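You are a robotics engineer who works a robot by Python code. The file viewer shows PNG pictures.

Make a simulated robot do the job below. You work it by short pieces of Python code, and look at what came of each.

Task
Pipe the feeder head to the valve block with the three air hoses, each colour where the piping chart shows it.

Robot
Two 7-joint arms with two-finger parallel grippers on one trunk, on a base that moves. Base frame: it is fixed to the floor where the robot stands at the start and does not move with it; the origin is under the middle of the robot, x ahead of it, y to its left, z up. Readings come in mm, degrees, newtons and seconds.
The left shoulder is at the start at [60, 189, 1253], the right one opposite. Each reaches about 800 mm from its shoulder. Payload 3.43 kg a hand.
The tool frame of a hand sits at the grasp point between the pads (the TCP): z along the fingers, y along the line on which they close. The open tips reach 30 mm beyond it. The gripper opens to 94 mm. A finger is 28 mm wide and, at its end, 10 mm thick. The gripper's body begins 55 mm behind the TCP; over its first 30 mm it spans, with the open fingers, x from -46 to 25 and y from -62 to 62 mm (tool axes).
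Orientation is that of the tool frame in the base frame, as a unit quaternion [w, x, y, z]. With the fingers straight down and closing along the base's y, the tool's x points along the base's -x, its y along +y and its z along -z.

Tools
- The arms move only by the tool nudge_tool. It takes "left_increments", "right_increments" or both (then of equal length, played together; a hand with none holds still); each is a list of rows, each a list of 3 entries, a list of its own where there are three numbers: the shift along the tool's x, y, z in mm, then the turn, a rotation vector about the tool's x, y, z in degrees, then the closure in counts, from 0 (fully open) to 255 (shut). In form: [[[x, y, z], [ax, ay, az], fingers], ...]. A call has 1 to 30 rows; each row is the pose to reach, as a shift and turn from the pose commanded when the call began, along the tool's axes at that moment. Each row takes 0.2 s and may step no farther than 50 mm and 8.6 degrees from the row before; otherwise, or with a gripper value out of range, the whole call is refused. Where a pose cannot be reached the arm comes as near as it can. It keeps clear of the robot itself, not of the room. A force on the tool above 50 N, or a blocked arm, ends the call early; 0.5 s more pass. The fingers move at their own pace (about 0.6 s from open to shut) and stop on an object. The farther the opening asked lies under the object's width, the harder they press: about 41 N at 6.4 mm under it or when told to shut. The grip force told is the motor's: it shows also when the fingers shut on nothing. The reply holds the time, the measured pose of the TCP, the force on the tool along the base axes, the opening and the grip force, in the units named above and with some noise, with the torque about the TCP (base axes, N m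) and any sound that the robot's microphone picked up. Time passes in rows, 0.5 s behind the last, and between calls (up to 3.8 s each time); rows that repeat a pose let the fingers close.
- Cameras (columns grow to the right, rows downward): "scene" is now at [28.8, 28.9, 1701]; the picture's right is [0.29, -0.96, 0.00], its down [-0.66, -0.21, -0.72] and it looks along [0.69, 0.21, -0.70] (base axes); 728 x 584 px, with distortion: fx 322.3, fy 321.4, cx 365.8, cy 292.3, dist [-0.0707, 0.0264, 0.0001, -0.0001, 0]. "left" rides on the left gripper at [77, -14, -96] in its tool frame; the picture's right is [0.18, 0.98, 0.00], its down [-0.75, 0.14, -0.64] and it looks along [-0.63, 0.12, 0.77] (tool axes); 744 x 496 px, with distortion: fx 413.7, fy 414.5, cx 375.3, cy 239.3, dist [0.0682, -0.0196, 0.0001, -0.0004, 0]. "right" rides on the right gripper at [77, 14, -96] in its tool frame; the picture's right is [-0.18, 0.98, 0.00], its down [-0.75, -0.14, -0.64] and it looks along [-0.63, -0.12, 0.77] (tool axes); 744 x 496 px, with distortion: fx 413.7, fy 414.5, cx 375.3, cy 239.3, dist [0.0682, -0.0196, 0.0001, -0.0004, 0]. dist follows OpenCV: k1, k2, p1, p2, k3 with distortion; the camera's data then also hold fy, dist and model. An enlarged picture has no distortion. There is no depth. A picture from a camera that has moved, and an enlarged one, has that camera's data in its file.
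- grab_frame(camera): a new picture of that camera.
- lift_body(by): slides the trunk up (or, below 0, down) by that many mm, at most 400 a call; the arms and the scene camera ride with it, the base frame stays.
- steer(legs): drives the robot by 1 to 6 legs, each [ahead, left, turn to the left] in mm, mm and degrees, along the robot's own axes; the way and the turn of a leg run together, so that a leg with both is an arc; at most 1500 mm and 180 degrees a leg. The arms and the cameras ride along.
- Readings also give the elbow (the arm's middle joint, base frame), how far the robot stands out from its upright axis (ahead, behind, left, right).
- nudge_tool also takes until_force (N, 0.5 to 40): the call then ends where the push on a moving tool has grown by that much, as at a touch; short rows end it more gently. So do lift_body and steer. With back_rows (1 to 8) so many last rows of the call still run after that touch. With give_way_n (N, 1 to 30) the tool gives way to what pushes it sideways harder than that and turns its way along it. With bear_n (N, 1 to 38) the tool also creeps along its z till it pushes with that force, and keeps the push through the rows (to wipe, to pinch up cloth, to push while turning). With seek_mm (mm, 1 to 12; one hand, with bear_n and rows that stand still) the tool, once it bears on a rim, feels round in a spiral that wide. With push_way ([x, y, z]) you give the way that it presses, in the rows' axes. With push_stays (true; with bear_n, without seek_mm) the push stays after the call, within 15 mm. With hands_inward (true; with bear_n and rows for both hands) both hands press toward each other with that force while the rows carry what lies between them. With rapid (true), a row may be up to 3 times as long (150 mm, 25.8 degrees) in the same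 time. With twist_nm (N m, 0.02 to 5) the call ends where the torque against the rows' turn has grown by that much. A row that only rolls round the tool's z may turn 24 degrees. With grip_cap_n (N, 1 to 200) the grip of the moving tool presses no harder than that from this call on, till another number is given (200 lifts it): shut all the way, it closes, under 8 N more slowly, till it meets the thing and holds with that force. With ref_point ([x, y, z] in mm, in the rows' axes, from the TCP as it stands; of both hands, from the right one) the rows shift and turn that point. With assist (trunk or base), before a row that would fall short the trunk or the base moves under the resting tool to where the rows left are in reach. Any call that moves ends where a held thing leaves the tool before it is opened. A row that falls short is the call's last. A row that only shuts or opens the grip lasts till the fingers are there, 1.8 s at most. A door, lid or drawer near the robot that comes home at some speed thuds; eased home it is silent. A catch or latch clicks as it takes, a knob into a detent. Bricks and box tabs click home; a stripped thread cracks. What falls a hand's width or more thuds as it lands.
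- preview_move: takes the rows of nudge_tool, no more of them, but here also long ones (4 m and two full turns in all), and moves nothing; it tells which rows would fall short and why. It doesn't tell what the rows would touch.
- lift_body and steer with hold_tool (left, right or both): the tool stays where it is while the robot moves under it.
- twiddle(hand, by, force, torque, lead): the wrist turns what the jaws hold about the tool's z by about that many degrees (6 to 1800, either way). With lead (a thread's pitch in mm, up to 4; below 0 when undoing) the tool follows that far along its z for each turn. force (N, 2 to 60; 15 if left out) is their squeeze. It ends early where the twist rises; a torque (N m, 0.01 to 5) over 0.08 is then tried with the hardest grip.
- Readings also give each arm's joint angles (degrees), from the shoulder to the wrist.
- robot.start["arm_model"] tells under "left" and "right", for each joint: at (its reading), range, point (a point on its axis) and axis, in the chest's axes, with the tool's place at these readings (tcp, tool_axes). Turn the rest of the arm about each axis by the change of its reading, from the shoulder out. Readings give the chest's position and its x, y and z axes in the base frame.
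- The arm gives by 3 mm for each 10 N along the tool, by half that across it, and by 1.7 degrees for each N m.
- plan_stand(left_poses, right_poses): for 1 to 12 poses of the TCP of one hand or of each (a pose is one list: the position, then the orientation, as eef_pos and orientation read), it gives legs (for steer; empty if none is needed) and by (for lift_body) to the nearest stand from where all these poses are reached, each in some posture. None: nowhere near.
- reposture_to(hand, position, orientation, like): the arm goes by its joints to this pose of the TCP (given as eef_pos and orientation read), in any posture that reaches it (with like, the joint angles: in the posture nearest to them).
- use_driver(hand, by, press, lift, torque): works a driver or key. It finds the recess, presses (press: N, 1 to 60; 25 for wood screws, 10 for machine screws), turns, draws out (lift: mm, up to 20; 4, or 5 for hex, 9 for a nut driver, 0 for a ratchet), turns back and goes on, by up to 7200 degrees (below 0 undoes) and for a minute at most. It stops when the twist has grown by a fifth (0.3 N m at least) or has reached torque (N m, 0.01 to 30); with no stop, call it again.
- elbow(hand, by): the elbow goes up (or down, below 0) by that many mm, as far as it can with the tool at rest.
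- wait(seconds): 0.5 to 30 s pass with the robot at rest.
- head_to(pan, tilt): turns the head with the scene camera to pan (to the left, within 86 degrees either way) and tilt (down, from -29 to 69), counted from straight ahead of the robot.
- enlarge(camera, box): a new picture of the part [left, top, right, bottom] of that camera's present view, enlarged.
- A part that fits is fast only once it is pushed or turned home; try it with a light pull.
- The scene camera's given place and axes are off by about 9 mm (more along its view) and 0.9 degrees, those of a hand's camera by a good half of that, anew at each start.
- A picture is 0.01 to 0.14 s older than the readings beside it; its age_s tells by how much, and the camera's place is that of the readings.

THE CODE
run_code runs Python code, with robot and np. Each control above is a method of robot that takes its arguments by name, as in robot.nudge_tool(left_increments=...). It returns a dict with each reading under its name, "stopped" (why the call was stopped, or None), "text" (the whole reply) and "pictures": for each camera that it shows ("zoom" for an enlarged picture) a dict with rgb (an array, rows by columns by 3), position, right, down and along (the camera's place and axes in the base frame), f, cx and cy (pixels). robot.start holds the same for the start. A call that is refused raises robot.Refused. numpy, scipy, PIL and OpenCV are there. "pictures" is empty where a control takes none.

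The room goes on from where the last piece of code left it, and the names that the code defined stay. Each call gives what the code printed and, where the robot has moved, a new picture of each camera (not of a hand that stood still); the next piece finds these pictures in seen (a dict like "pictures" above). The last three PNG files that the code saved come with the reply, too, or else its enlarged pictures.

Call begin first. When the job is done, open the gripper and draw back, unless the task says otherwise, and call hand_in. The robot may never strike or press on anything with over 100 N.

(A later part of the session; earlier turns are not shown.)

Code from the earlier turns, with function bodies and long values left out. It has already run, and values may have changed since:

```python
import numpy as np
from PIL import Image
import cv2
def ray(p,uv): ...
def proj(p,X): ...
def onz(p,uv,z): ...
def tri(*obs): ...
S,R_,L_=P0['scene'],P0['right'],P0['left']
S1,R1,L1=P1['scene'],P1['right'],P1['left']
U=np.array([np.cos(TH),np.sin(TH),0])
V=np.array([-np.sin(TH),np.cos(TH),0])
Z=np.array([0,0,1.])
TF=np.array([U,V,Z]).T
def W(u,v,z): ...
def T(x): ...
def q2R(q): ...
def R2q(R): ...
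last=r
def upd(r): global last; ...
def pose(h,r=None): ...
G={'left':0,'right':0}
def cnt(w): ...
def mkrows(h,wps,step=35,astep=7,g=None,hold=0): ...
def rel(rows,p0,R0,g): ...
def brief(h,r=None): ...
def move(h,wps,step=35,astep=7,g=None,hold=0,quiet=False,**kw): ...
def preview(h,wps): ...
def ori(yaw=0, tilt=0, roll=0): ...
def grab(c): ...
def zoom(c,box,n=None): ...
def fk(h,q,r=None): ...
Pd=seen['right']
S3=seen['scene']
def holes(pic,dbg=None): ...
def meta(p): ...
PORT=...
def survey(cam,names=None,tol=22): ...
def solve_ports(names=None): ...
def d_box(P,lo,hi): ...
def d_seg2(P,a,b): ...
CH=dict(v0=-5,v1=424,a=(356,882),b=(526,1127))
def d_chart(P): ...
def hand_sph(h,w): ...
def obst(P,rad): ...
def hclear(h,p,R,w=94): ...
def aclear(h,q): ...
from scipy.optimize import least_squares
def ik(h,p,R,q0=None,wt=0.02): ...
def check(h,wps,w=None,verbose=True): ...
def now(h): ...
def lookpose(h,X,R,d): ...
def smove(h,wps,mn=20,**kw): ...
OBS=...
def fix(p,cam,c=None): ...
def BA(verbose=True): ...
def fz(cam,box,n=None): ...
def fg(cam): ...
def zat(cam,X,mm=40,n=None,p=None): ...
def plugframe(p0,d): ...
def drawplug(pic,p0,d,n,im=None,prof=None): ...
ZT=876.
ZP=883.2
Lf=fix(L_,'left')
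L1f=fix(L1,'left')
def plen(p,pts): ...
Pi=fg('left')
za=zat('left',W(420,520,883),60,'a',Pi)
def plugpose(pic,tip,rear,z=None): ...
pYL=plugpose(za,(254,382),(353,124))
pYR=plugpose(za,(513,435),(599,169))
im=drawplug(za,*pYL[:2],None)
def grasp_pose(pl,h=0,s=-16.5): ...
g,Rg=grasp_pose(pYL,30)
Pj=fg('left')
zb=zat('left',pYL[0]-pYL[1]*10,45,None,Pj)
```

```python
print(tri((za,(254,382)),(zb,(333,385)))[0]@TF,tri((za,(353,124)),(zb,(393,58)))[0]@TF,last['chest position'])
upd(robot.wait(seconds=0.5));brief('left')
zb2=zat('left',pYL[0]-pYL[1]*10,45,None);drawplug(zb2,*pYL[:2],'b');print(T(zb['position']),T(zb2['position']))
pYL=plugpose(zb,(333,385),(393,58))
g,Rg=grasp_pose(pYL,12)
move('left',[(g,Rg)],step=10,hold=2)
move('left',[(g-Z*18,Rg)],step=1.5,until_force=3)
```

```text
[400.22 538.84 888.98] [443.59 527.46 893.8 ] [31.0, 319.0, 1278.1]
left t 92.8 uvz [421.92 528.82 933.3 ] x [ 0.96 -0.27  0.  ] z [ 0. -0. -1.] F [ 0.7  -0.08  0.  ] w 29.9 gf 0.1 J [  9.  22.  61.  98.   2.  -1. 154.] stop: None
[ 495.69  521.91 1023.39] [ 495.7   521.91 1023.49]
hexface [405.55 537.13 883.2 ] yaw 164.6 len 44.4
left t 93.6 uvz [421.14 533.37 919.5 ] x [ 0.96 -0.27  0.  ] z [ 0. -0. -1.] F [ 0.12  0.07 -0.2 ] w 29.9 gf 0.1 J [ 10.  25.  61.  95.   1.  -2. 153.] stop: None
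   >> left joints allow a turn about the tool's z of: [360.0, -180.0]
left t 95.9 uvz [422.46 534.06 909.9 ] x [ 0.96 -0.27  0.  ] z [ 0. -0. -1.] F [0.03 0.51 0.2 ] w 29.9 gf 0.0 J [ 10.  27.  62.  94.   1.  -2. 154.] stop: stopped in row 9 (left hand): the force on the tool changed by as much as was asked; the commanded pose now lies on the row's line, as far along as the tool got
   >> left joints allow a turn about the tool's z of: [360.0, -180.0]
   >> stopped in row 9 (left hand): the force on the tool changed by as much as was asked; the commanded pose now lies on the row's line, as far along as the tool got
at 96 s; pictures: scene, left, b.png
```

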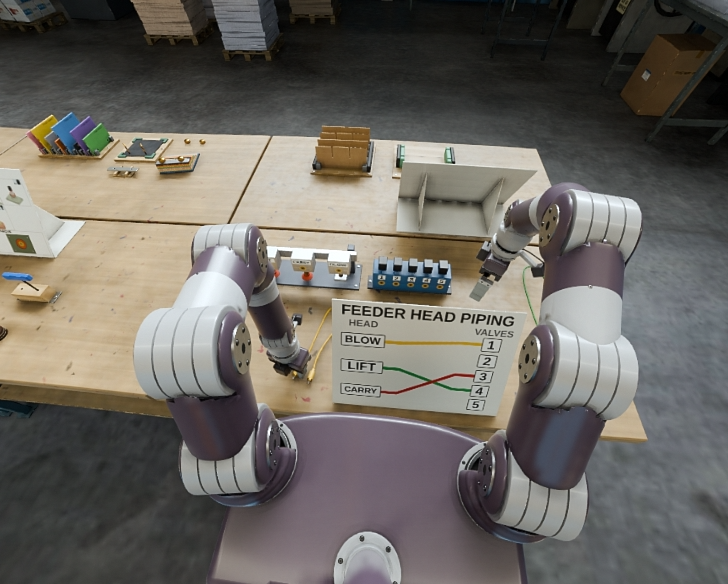

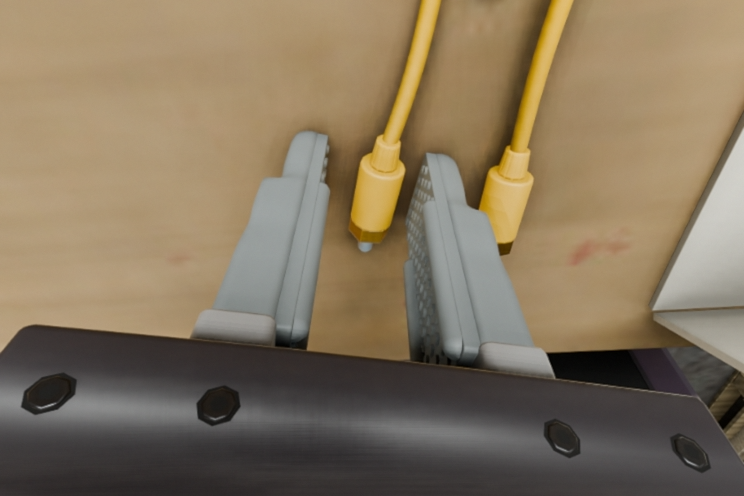

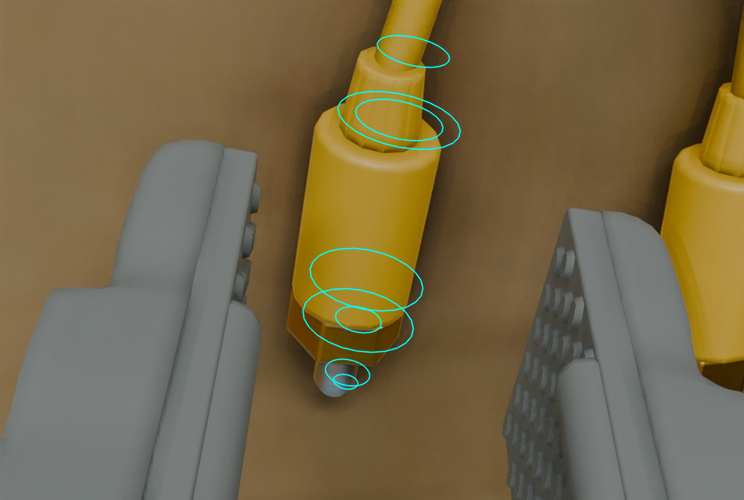

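```python
p,R=pose('left')
move('left',[(p+Z*45,R)],step=20,hold=2)
def totool(pic,h):
    p,R=pose(h);q=dict(pic);q['position']=R.T@(pic['position']-p)
    for k in('right','down','along'):q[k]=R.T@pic[k]
    return q
def grip(h,w=None,c=None,n=3,**kw):
    G[h]=cnt(w) if c is None else c
    r=upd(robot.nudge_tool(**{h+'_increments':[[[0,0,0],[0,0,0],G[h]]]*n},**kw));return r
FZ={}
def fingershots(h,w,boxes):
    grip(h,w);out=[totool(zoom(h,b),h) for b in boxes];FZ[(h,w)]=(out,last[h+'_gripper_width'],totool(grab(h),h));return out
a=fingershots('left',94,[[160,95,340,215],[440,145,620,265]])
b=fingershots('left',30,[[270,110,450,230],[330,125,510,245]])
Image.fromarray(np.vstack([np.hstack([x['rgb'] for x in a]),np.hstack([x['rgb'] for x in b])])).save('a.png')
print([FZ[k][1] for k in FZ],a[0]['position'],b[0]['position'],a[0]['rgb'].shape)
```

```text
left t 97.1 uvz [422.62 535.46 954.2 ] x [ 0.96 -0.27  0.  ] z [ 0. -0. -1.] F [-1.31 -0.28 -0.8 ] w 29.9 gf 0.0 J [ 10.  23.  55. 103.   2.  -1. 153.] stop: None
   >> left joints allow a turn about the tool's z of: [360.0, -180.0]
[94.2, 30.1] [ 76.33 -15.78 -96.5 ] [ 77.68 -14.55 -96.86] (500, 744, 3)
at 99 s; pictures: scene, left, a.png
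```

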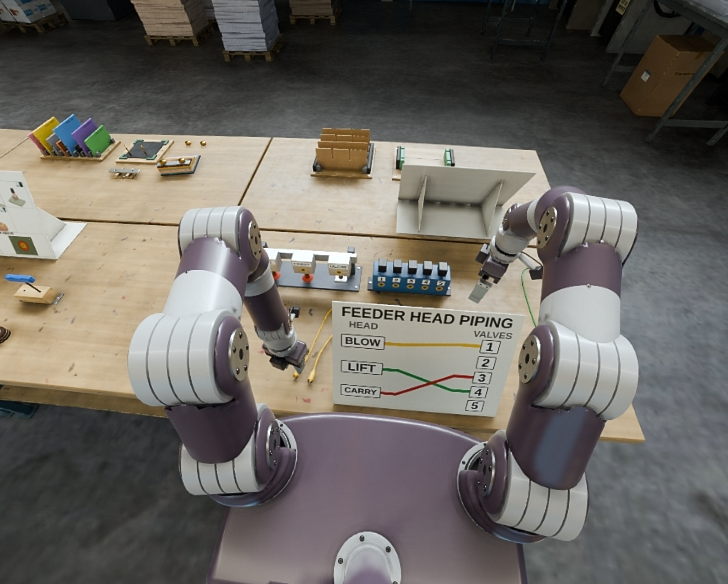

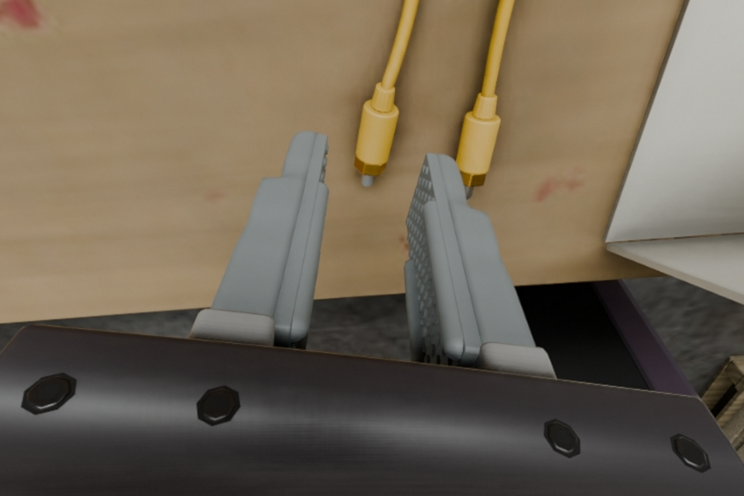

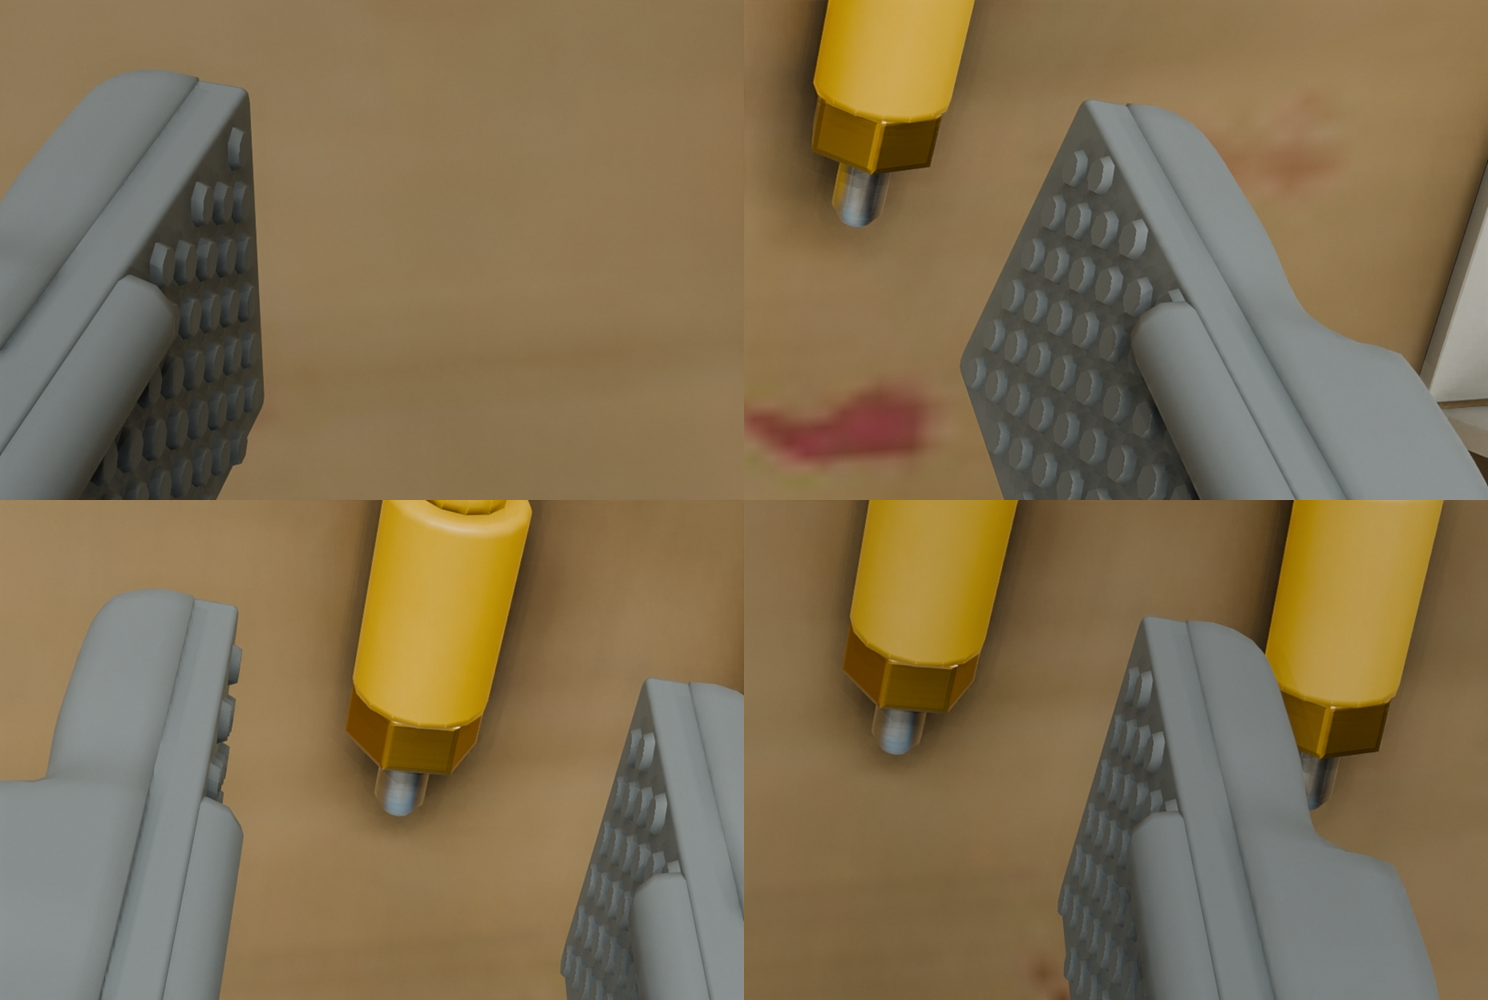

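```python
def mount(h):
    ms=[]
    for i in range(8):
        r=upd(robot.wait(seconds=0.5));t=totool(grab(h),h);ms.append(np.r_[t['position'],t['right'],t['down'],t['along']])
    ms=np.array(ms);print(h,ms.mean(0),ms.std(0)[:3]);return ms.mean(0)
MT={h:mount(h) for h in('left','right')}
def intool(pic,h,cal=True):
    q=dict(pic);m=MT[h];q['position']=m[:3];q['right'],q['down'],q['along']=m[3:6],m[6:9],m[9:12]
    return fix(q,h) if cal else q
def fing(h,pa,ua,pb,ub,sg,dw,cal=True):
    A=intool(pa,h,cal);B=intool(pb,h,cal);B=dict(B);B['position']=B['position']+np.array([0,sg*dw/2,0])
    return tri((A,ua),(B,ub))
for cal in(False,True):
    print(fing('left',a[0],(247,89),b[0],(238,106),-1,64.1,cal))
    print(fing('left',a[1],(1087-744,100),b[1],(1145-744,117),1,64.1,cal))
    print(fing('left',a[1],(960-744,366),b[1],(1058-744,410),1,64.1,cal))
```

```text
left [ 77.68 -14.55 -96.86   0.18   0.98  -0.    -0.75   0.14  -0.64  -0.63   0.12   0.77] [0. 0. 0.]
right [ 77.15  15.45 -94.16  -0.18   0.98   0.    -0.75  -0.14  -0.64  -0.63  -0.12   0.77] [0.   0.   0.03]
(array([ 17.92, -50.46,  22.6 ]), [0.0, 0.0])
(array([17.52, 45.48, 22.68]), [0.0, 0.0])
(array([-10.18,  45.11,  21.84]), [0.6, 0.6])
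(array([ 14.97, -47.89,  30.32]), [0.1, 0.1])
(array([14.7 , 47.99, 29.91]), [0.1, 0.1])
(array([-13.  ,  47.65,  29.14]), [0.6, 0.6])
at 108 s; pictures: scene
```

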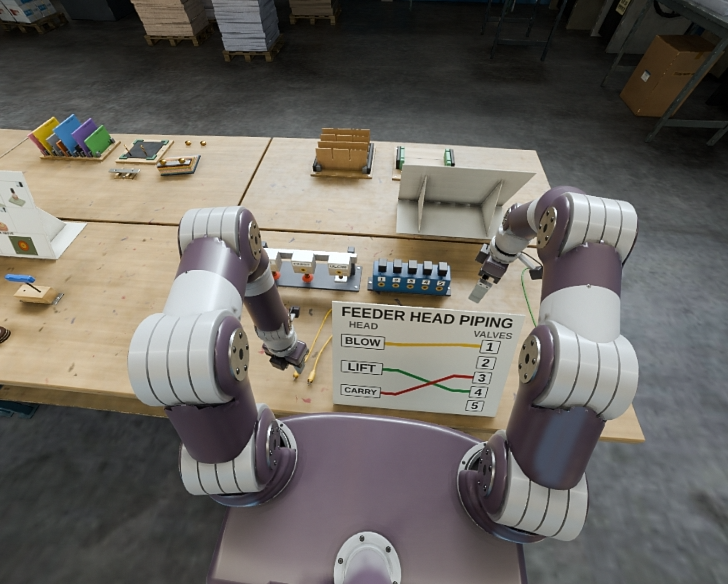

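```python
MT['left'][:3]=[77,-14,-96];MT['right'][:3]=[77,14,-96]
ZT=878.5;ZP=885.5
def cpose(h,pic=None):
    pic=pic or grab(h);R=pose(h)[1];return np.array(pic['position'])-R@MT[h][:3],R
def rmove(h,d,Rt=None,step=10,astep=5,hold=0,g=None,quiet=False,**kw):
    p,R=pose(h);return move(h,[(p+np.array(d,float),R if Rt is None else Rt)],step=step,astep=astep,hold=hold,g=g,quiet=quiet,**kw)
def cmove(h,p1,R1=None,**kw):
    return rmove(h,p1-cpose(h)[0],R1,**kw)
zb=zat('left',pYL[0]-pYL[1]*10,45,None)
pYL2=plugpose(za,(254,382),(353,124));pYL3=plugpose(zb2,(333,386),(393,59))
drawplug(zb,*pYL3[:2],'a')
print(T(cpose('left')[0]),T(pose('left')[0]))
g,Rg=grasp_pose(pYL3,10)
cmove('left',g,Rg,hold=2);print(T(cpose('left')[0]),T(g))
rmove('left',-Z*16,step=1.2,until_force=2.5);print(T(cpose('left')[0]))
zb=zat('left',pYL[0]-pYL[1]*10,45,None);drawplug(zb,*pYL3[:2],'b');
```

```text
hexface [407.34 535.67 885.5 ] yaw 164.0 len 44.4
hexface [406.88 536.94 885.5 ] yaw 164.6 len 43.7
[423.81 535.7  955.55] [423.01 535.36 954.7 ]
left t 109.1 uvz [421.49 531.11 918.7 ] x [ 0.96 -0.27 -0.  ] z [-0.  0. -1.] F [ 0.12 -0.34 -0.8 ] w 30.1 gf 0.2 J [  9.  24.  64.  93.   2.  -1. 153.] stop: None
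   >> left joints allow a turn about the tool's z of: [360.0, -180.0]
[420.89 532.02 919.35] [422.79 532.57 918.5 ]
left t 111.5 uvz [422.4  530.66 910.6 ] x [ 0.96 -0.27 -0.  ] z [-0.  0. -1.] F [0.44 0.51 0.2 ] w 30.1 gf 0.0 J [  9.  24.  65.  92.   3.  -1. 152.] stop: stopped in row 10 (left hand): the force on the tool changed by as much as was asked; the commanded pose now lies on the row's line, as far along as the tool got
   >> left joints allow a turn about the tool's z of: [360.0, -180.0]
   >> stopped in row 10 (left hand): the force on the tool changed by as much as was asked; the commanded pose now lies on the row's line, as far along as the tool got
[421.64 531.72 910.85]
at 112 s; pictures: scene, left, a.png, b.png
```

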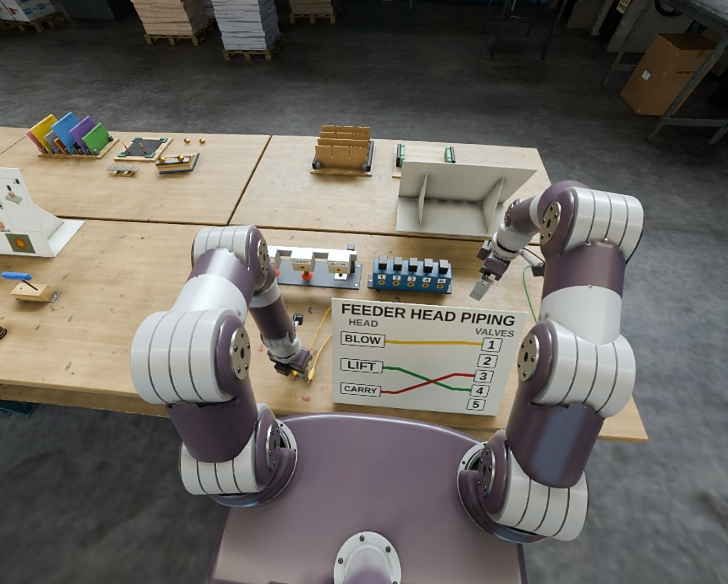

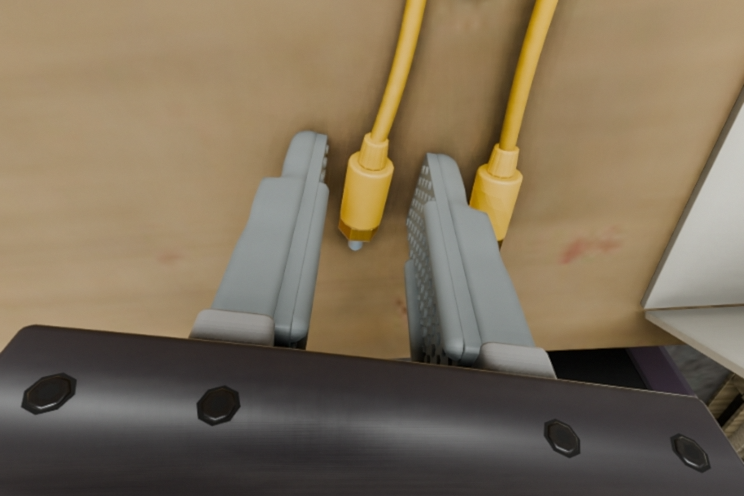

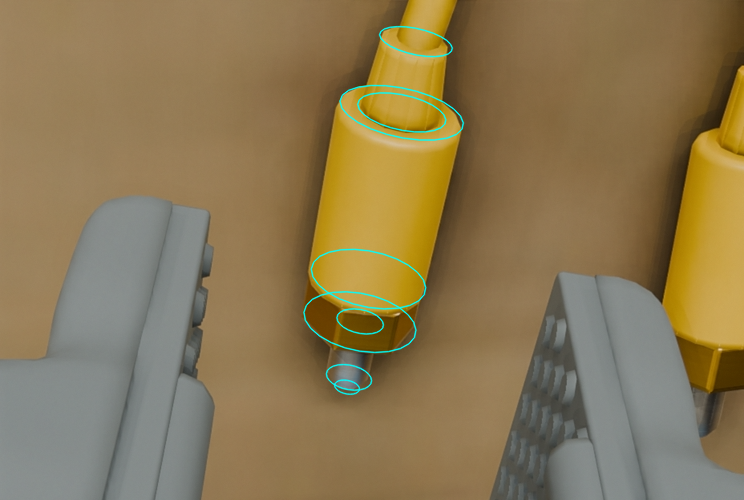

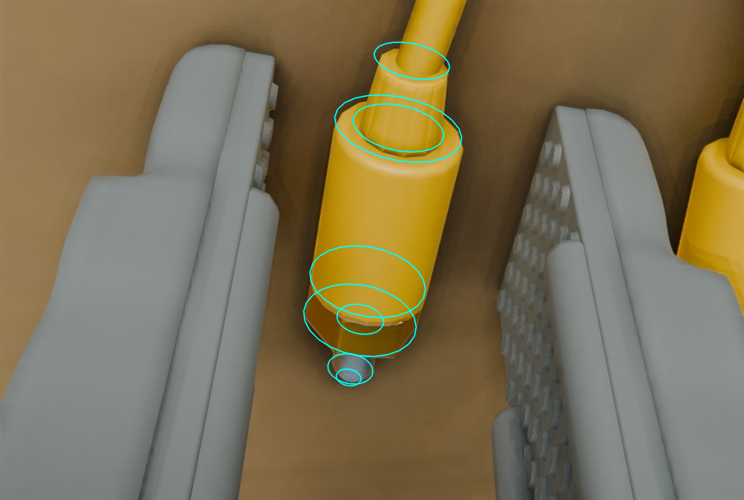

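```python
ZT=880.;ZP=887.
rmove('left',Z*0.6-pYL3[1]*1.0+V*0.8,hold=1)
grip('left',w=17,n=2);grip('left',c=255,n=5);brief('left')
za=intool(zoom('left',[290,120,470,270],'a'),'left')
rmove('left',Z*50,step=10,hold=2)
zb=intool(zoom('left',[290,120,470,270],'b'),'left')
```

```text
left t 112.0 uvz [423.16 531.19 911.1 ] x [ 0.96 -0.27 -0.  ] z [-0.  0. -1.] F [-0.56  0.25  0.8 ] w 30.1 gf 0.1 J [ 10.  24.  64.  92.   3.  -1. 152.] stop: None
   >> left joints allow a turn about the tool's z of: [360.0, -180.0]
left t 114.2 uvz [423.18 530.87 911.2 ] x [ 0.97 -0.26 -0.  ] z [-0.  0. -1.] F [0.56 0.58 2.1 ] w 12.9 gf 41.2 J [ 10.  25.  64.  92.   3.  -1. 152.] stop: None
   >> left joints allow a turn about the tool's z of: [360.0, -180.0]
left t 115.9 uvz [421.51 533.17 960.3 ] x [ 0.97 -0.26 -0.  ] z [-0. -0. -1.] F [-0.72  0.4   0.2 ] w 12.9 gf 40.4 J [ 10.  22.  54. 104.   1.   0. 154.] stop: None
   >> left joints allow a turn about the tool's z of: [360.0, -180.0]
at 116 s; pictures: scene, left, a.png, b.png
```

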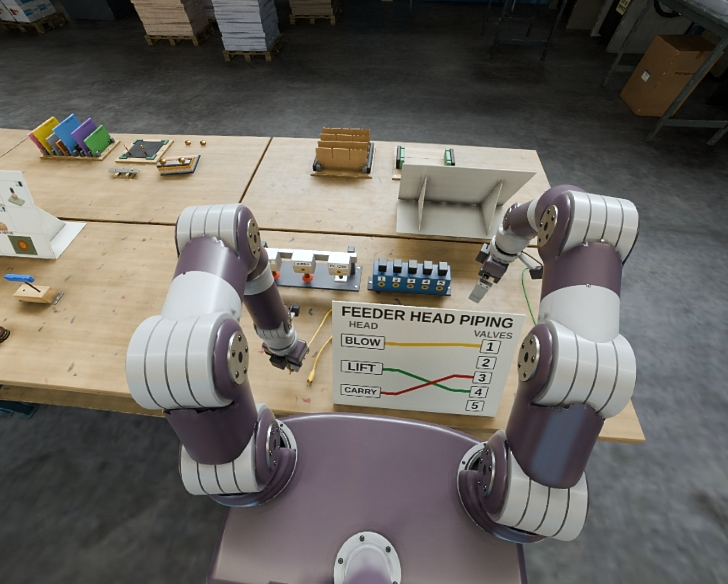

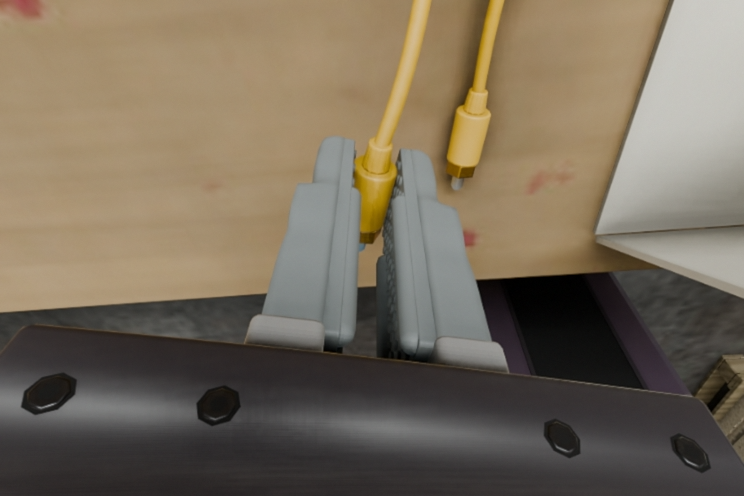

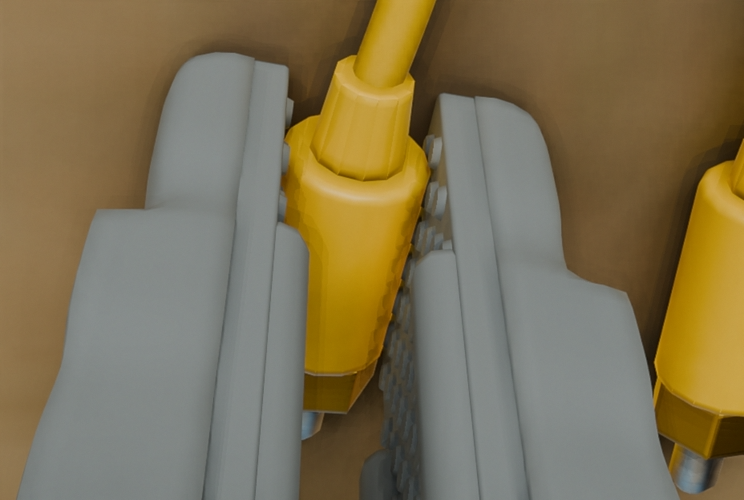

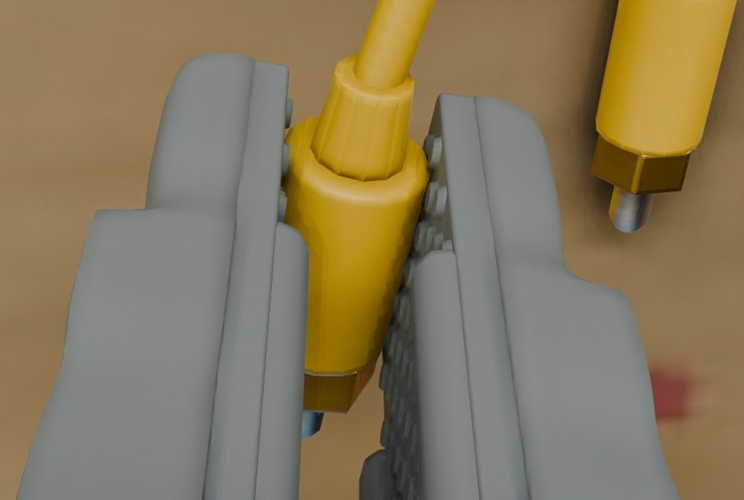

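```python
def inhand(h,pic,n,x=-16.5,z=24,pitch=0,y=0):
    d=np.array([-np.cos(np.radians(pitch)),0,-np.sin(np.radians(pitch))])
    return drawplug(pic,np.array([x,y,z]),d,n)
inhand('left',zb,'a')
smove('right',[(W(630,230,1050),ori(85,12))],hold=1)
def shots(n,cams=('scene',),box=None):
    for c in cams:
        zoom(c,box or [220,230,460,422],n)
smove('left',[(W(450,600,1000),ori(130,0)),(W(520,650,1010),ori(90,0))],step=12,astep=4)
shots('b')
```

```text
chk hand {'chart': 41, 'table': 138, 'head': 143, 'valve': 29} arm {'chart': 116, 'table': 326, 'head': 260, 'valve': 215} ikerr 0.0 q [-10.  45.  17.  79.  19.  37. -91.]
right t 117.5 uvz [ 629.07  228.72 1049.1 ] x [-0.09 -0.97 -0.2 ] z [ 0.02  0.2  -0.98] F [1.05 0.45 0.  ] w 94.2 gf 0.1 J [-10.  44.  18.  80.  19.  36. -91.] stop: None
   >> right joints allow a turn about the tool's z of: [260.0, -80.0]
 now hand {'chart': 40, 'table': 137, 'head': 145, 'valve': 30} arm {'chart': 115, 'table': 326, 'head': 261, 'valve': 216}
 chk hand {'chart': 65, 'table': 60, 'head': 135, 'valve': 240} arm {'chart': 117, 'table': 251, 'head': 219, 'valve': 331} ikerr 0.0 q [25. 30. 40. 85.  0. 25. 65.]
left t 122.1 uvz [ 522.83  648.04 1010.8 ] x [-0.01 -1.   -0.  ] z [ 0.  0. -1.] F [ 0.39 -0.1  -0.4 ] w 13.0 gf 40.6 J [24. 32. 34. 90. -0. 23. 66.] stop: None
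   >> left joints allow a turn about the tool's z of: [230.0, -100.0]
 now hand {'chart': 115, 'table': 100, 'head': 132, 'valve': 257} arm {'chart': 194, 'table': 293, 'head': 220, 'valve': 353}
at 123 s; pictures: scene, right, left, a.png, b.png
```

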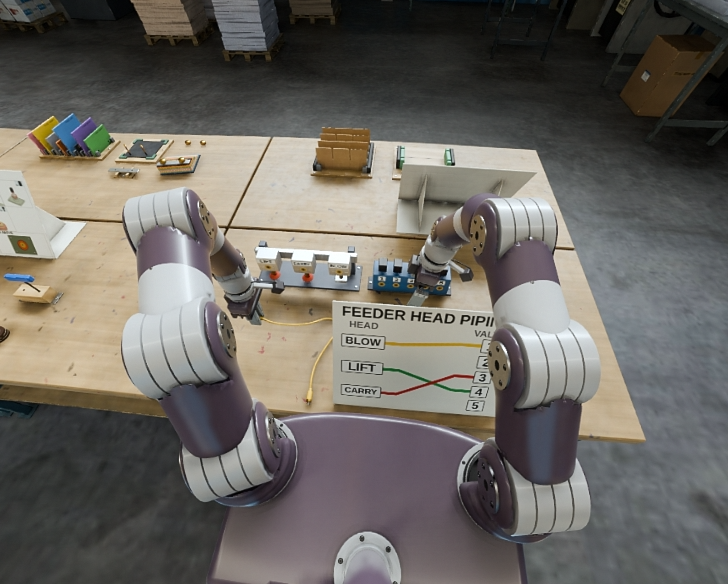

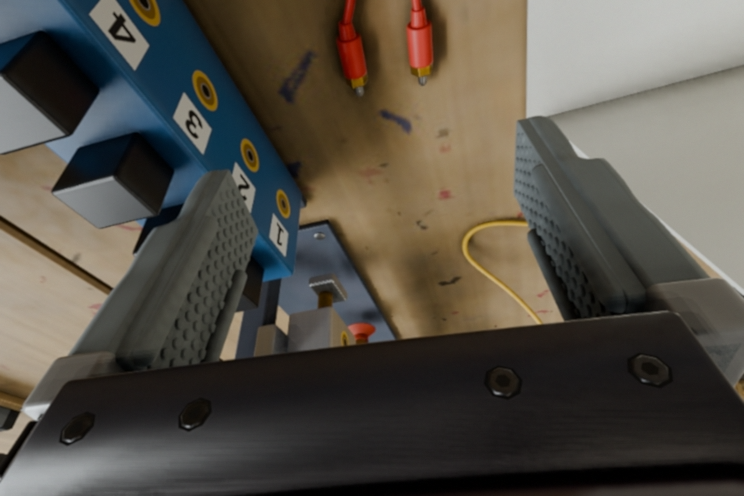

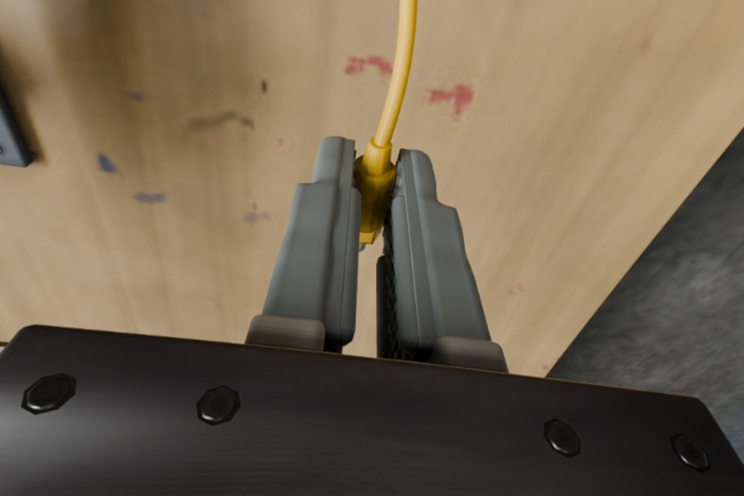

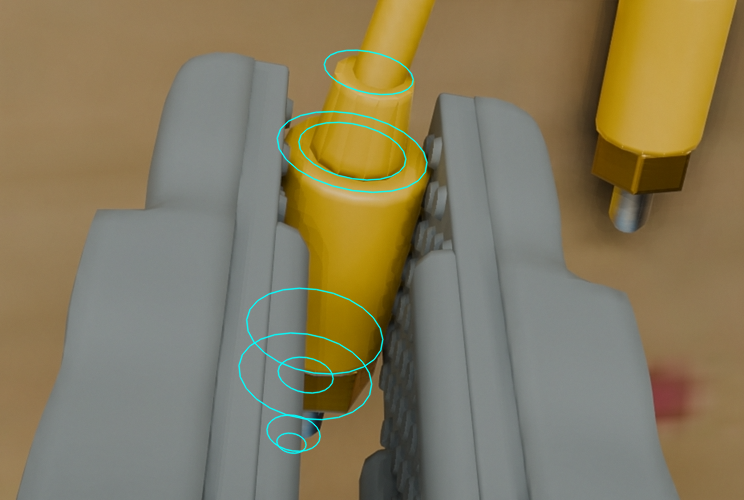

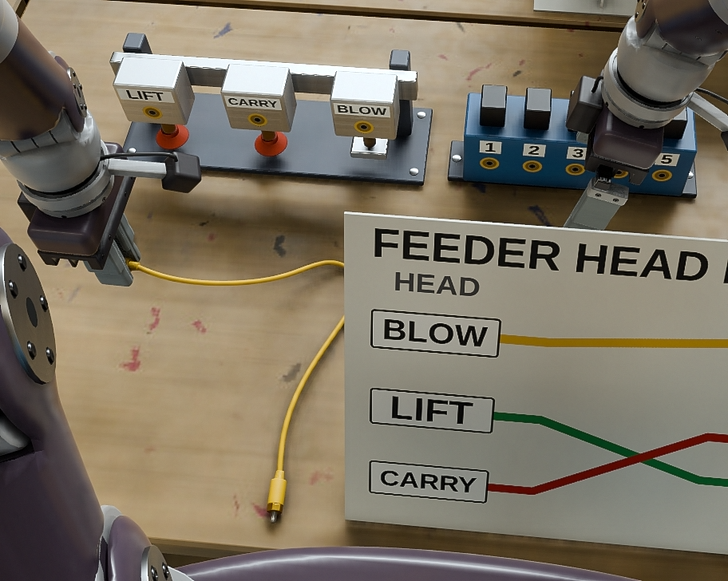

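```python
smove('left',[(W(600,730,1020),ori(65,0)),(W(635,700,1020),ori(35,0))],step=12,astep=4)
shots('a',box=[200,230,440,422])
smove('left',[(W(640,620,1010),ori(5,0))],step=12,astep=4)
shots('b',box=[200,230,440,422])
```

```text
chk hand {'chart': 136, 'table': 103, 'head': 42, 'valve': 266} arm {'chart': 214, 'table': 294, 'head': 161, 'valve': 359} ikerr 0.0 q [25. 55. 18. 61.  0. 46. 11.]
left t 131.2 uvz [ 633.53  699.29 1020.4 ] x [-0.82 -0.57  0.  ] z [ 0.  0. -1.] F [ 0.58 -0.15 -0.6 ] w 13.0 gf 40.8 J [25. 54. 19. 62.  0. 45. 10.] stop: None
   >> left joints allow a turn about the tool's z of: [180.0, -160.0]
 now hand {'chart': 195, 'table': 110, 'head': 43, 'valve': 284} arm {'chart': 241, 'table': 303, 'head': 164, 'valve': 361}
 chk hand {'chart': 150, 'table': 100, 'head': 40, 'valve': 204} arm {'chart': 187, 'table': 291, 'head': 150, 'valve': 290} ikerr 0.0 q [ 16.  51.  22.  67.   0.  40. -11.]
left t 133.2 uvz [ 641.69  619.14 1009.5 ] x [-1.   -0.09 -0.01] z [ 0.01 -0.   -1.  ] F [-0.51 -0.38 -0.4 ] w 13.0 gf 41.2 J [ 16.  50.  22.  67.   0.  40. -10.] stop: None
   >> left joints allow a turn about the tool's z of: [160.0, -180.0]
 now hand {'chart': 149, 'table': 99, 'head': 39, 'valve': 203} arm {'chart': 185, 'table': 290, 'head': 150, 'valve': 288}
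at 133 s; pictures: scene, left, a.png, b.png
```

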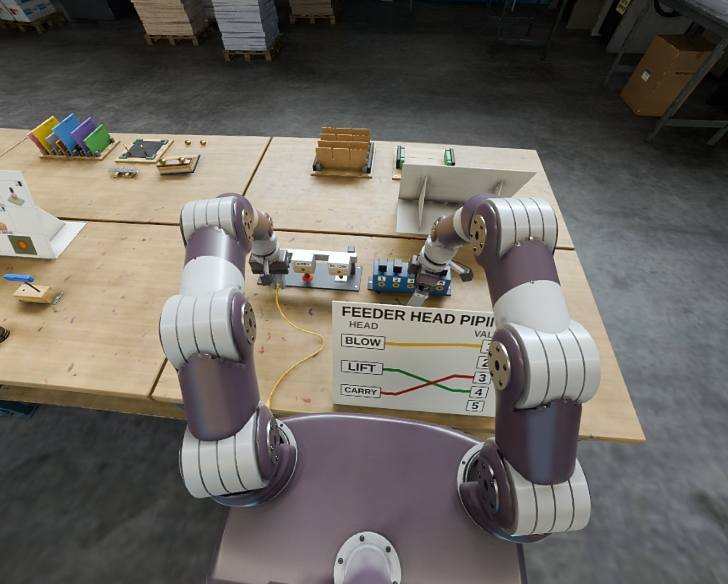

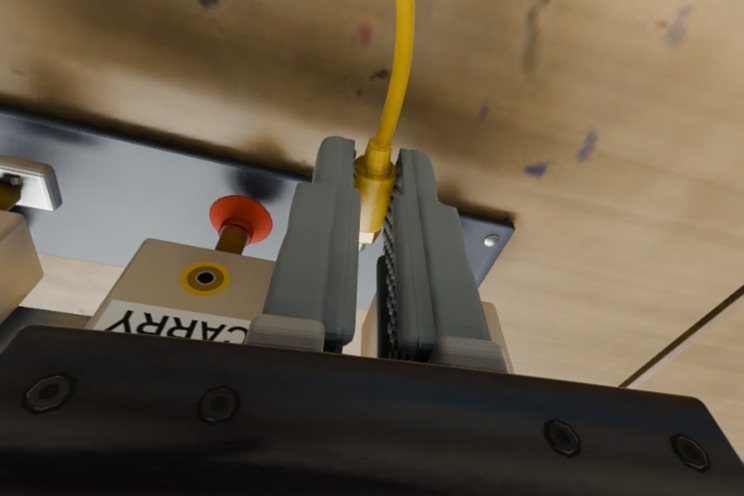

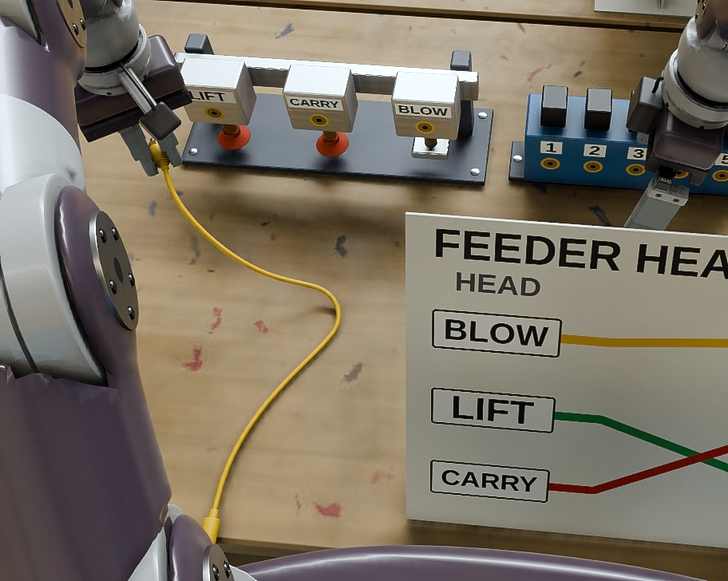

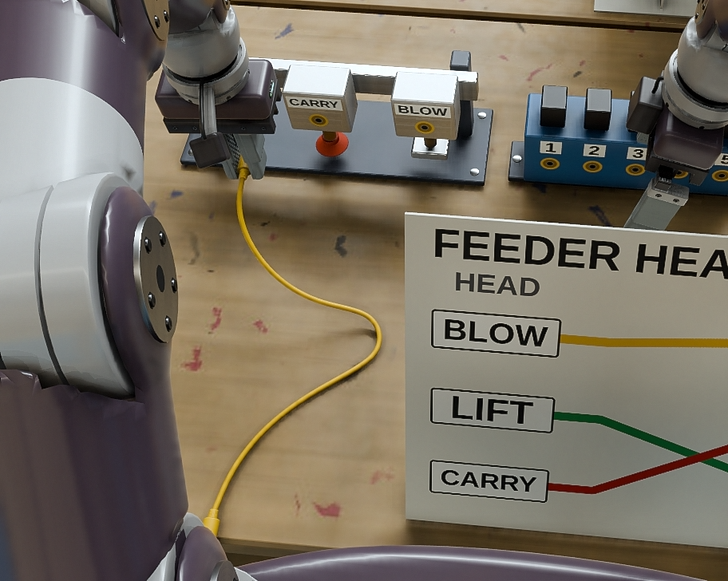

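```python
YAWP=0.78
N=W(np.cos(np.radians(YAWP)),np.sin(np.radians(YAWP)),0);LAT=np.cross(Z,N)
smove('right',[(W(635,270,1040),ori(78,33))],hold=1)
def prepose(port,gap,tip,R): return PORT[port]-N*gap-R@np.array(tip,float),R
tipL=[-26.2,0,24]
smove('left',[(W(655,560,1030),ori(YAWP,0)),prepose('BLOW',25,tipL,ori(YAWP,0))],step=12,astep=4,hold=2,mn=8)
shots('a',box=[200,230,440,422])
zr=zat('right',PORT['BLOW']-N*30,60,'b')
```

```text
chk hand {'chart': 35, 'table': 129, 'head': 102, 'valve': 20} arm {'chart': 78, 'table': 287, 'head': 259, 'valve': 185} ikerr 0.0 q [  -7.   42.   29.   76.   59.   37. -121.]
right t 134.6 uvz [ 634.04  270.41 1040.9 ] x [-0.17 -0.82 -0.55] z [ 0.12  0.53 -0.84] F [-0.93 -0.38  0.2 ] w 94.2 gf 0.0 J [  -6.   42.   28.   78.   60.   37. -123.] stop: None
   >> right joints allow a turn about the tool's z of: [300.0, -60.0]
 now hand {'chart': 34, 'table': 129, 'head': 102, 'valve': 21} arm {'chart': 77, 'table': 288, 'head': 261, 'valve': 187}
 chk hand {'chart': 37, 'table': 85, 'head': 16, 'valve': 54} arm {'chart': 105, 'table': 276, 'head': 128, 'valve': 174} ikerr 0.0 q [-4. 54. 21. 64.  0. 41.  5.]
left t 138.5 uvz [661.67 456.25 995.9 ] x [-1.   -0.01  0.01] z [-0.01  0.   -1.  ] F [-0.26  0.58  0.  ] w 12.9 gf 41.4 J [-4. 54. 22. 64. -0. 41.  4.] stop: None
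   >> left joints allow a turn about the tool's z of: [170.0, -160.0]
 now hand {'chart': 35, 'table': 85, 'head': 18, 'valve': 55} arm {'chart': 104, 'table': 276, 'head': 129, 'valve': 174}
at 138 s; pictures: scene, right, left, a.png, b.png
```

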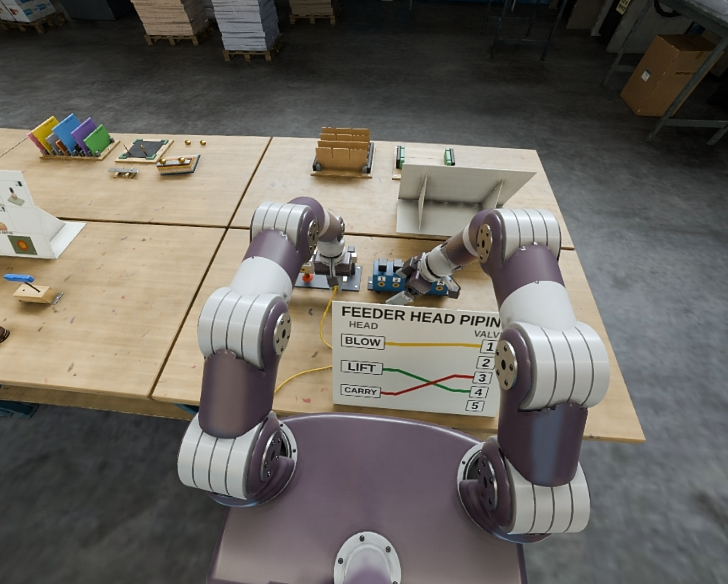

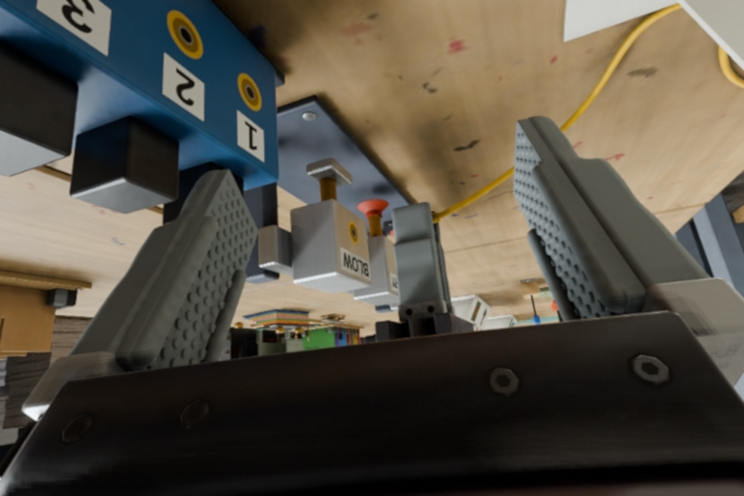

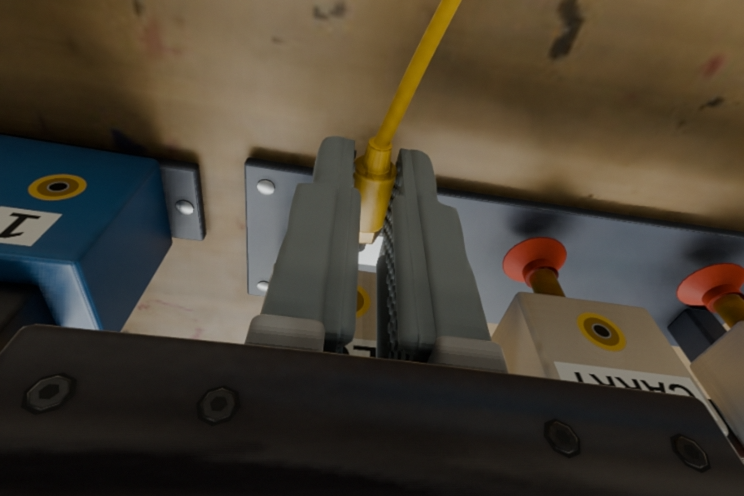

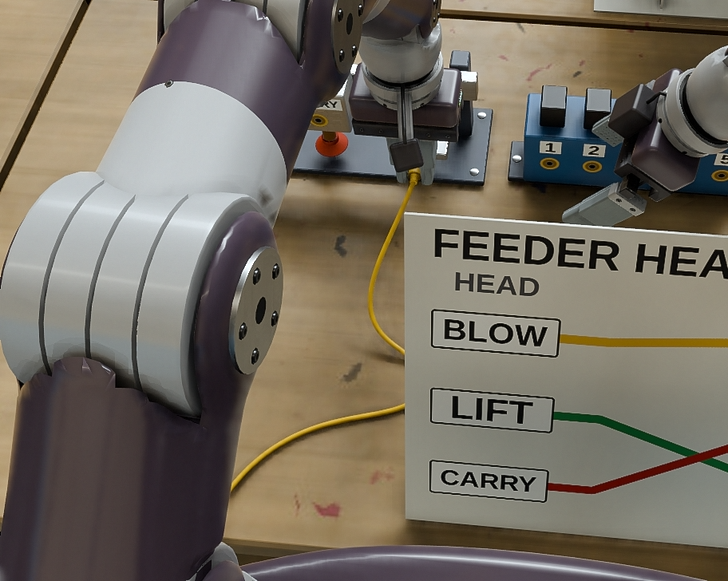

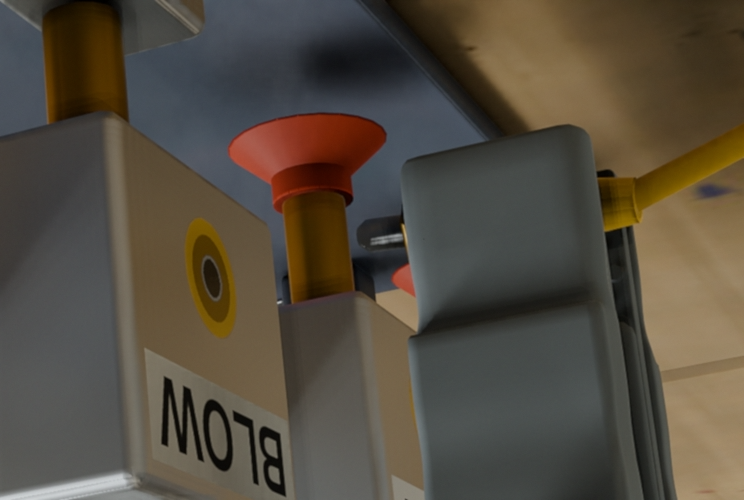

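```python
def onplane(p,uv,X0,n):
    o,d=ray(p,uv);return o+d*((X0-o)@n)/(d@n)
def NLZ(x): return np.array([x@N,x@LAT,x[2]])
def side(pic,port,uvp,uvt,uvr=None,lat=0):
    X0=PORT[port];a=onplane(pic,uvp,X0,LAT);t=onplane(pic,uvt,X0+LAT*lat,LAT)
    print('port seen-model',NLZ(a-X0),'tip-port',NLZ(t-a))
    if uvr is not None:
        r_=onplane(pic,uvr,X0+LAT*lat,LAT);d=NLZ(t-r_);print('len %.1f pitch(up+) %.1f'%(np.linalg.norm(d),np.degrees(np.arctan2(d[2],d[0]))))
    return t-a
side(zr,'BLOW',(211,277),(358,235),(638,199))
def ownports(h):
    # offsets of the visible rings from the model, in the ports' plane, by this hand's camera
    n0=len(OBS);survey(h,tol=8);out=[]
    for o in OBS[n0:]:
        a=onplane(fix(o[2],h),o[3],PORT[o[1]],N);out.append(NLZ(a-PORT[o[1]]));print('  ',o[1],out[-1])
    return out
ownports('left')
p,R=cpose('left');print('model tip-port',NLZ(p+R@np.array(tipL)-PORT['BLOW']))
zl=zoom('left',[300,200,440,330],'a');zl=fix(zl,'left')
print(proj(zl,PORT['BLOW']),proj(zl,p+R@np.array(tipL)))
```

```text
port seen-model [-1.46 -0.   -1.92] tip-port [-26.11  -0.    -1.57]
len 45.7 pitch(up+) -5.3
left {'CARRY': (np.float64(4.0), np.float64(24.0)), '1': (np.float64(6.3), np.float64(25.5))}
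   CARRY [ 0.    2.34 -1.53]
   1 [-0.  -0.4 -2. ]
model tip-port [-26.89   1.3    0.06]
[266.97 395.02] [317.28 207.7 ]
at 138 s; pictures: a.png
```

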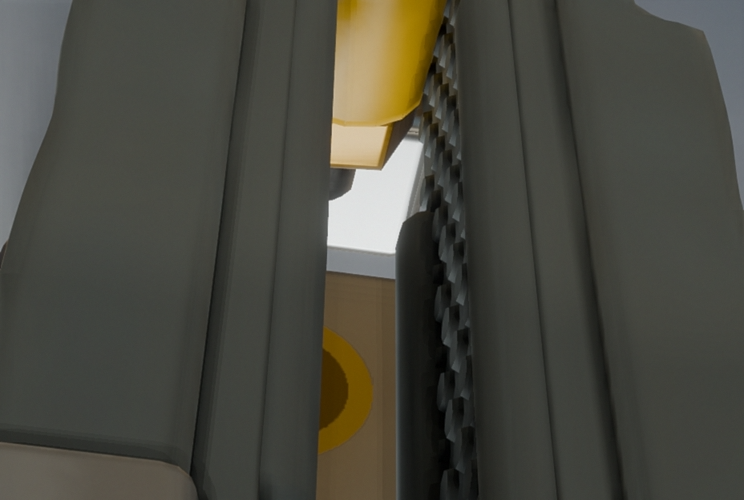

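```python
def camoff(h,names=None):
    n0=len(OBS);survey(h,names,tol=9);ob=OBS[n0:];del OBS[n0:]
    def f(dv):
        res=[]
        for cam,n,p,uv,t in ob:
            q=fix(p,cam);d=PORT[n]-q['position']-dv;zc=d@q['along']
            res+=[(d@q['right']-zc*(uv[0]-p['cx'])/p['f'])/.2,(d@q['down']-zc*(uv[1]-p['cy'])/p['f'])/.2]
        return np.r_[res,dv/1.2]
    s=least_squares(f,np.zeros(3));print('  cam offset',NLZ(s.x),'res',s.fun[:-3]*.2);return s.x
def drawring(pic,X,im=None,n=None):
    im=pic['rgb'].copy() if im is None else im
    for r_ in(10,7.2,3.2):
        pts=np.array([proj(pic,X+r_*(LAT*np.cos(t)+Z*np.sin(t))) for t in np.linspace(0,2*np.pi,41)])
        cv2.polylines(im,[np.round(pts*16).astype(np.int32)],True,(255,0,255),1,cv2.LINE_AA,4)
    if n: Image.fromarray(im).save(n+'.png')
    return im
def ownview(h,port,hexp,pitch,n='a'):
    dv=camoff(h);z=fix(zoom(h,[280,120,490,330]),h);p,R=cpose(h);zt=intool(z,h)
    z['position']=z['position']+dv
    d=np.array([-np.cos(np.radians(pitch)),0,-np.sin(np.radians(pitch))])
    im=drawplug(zt,np.array(hexp,float),d,None);drawring(z,PORT[port],im,n)
    Mw=np.array([z['right'],z['down'],z['along']]).T;Mt=np.array([zt['right'],zt['down'],zt['along']])
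    tip=z['position']+Mw@Mt@(np.array(hexp)+9.7*d-zt['position']);dw=Mw@Mt@d
    print('own cam: tip-port',NLZ(tip-PORT[port]),'dir deg',np.degrees(NLZ(dw)[1:]));return tip-PORT[port]
def pivot(h,tip,Rt,d,**kw):
    p,R=pose(h);return rmove(h,R@np.array(tip)-Rt@np.array(tip)+d,Rt,**kw)
tipL=[-26.2,0.4,26.]
pivot('left',tipL,ori(YAWP,5),N*18+Z*1.5-LAT*0.6,step=5,astep=2,hold=3);now('left')
ownview('left','BLOW',[-16.5,0.4,25.2],-5.3)
zr=zat('right',PORT['BLOW']-N*25,45,'b')
```

```text
left t 140.1 uvz [677.9  454.29 994.6 ] x [-1.   -0.01 -0.09] z [ 0.09  0.   -1.  ] F [1.12 0.74 0.3 ] w 12.9 gf 41.1 J [-4. 53. 23. 64. -1. 35.  6.] stop: None
   >> left joints allow a turn about the tool's z of: [170.0, -160.0]
 now hand {'chart': 41, 'table': 83, 'head': 15, 'valve': 54} arm {'chart': 101, 'table': 275, 'head': 128, 'valve': 173}
left {'CARRY': (np.float64(4.6), np.float64(23.9)), '1': (np.float64(7.1), np.float64(25.6))}
  cam offset [ 1.   -0.64 -0.84] res [-0.02 -0.06 -0.    0.06]
own cam: tip-port [-7.84  0.21 -0.03] dir deg [ 0.17 -0.24]
at 140 s; pictures: scene, left, a.png, b.png
```

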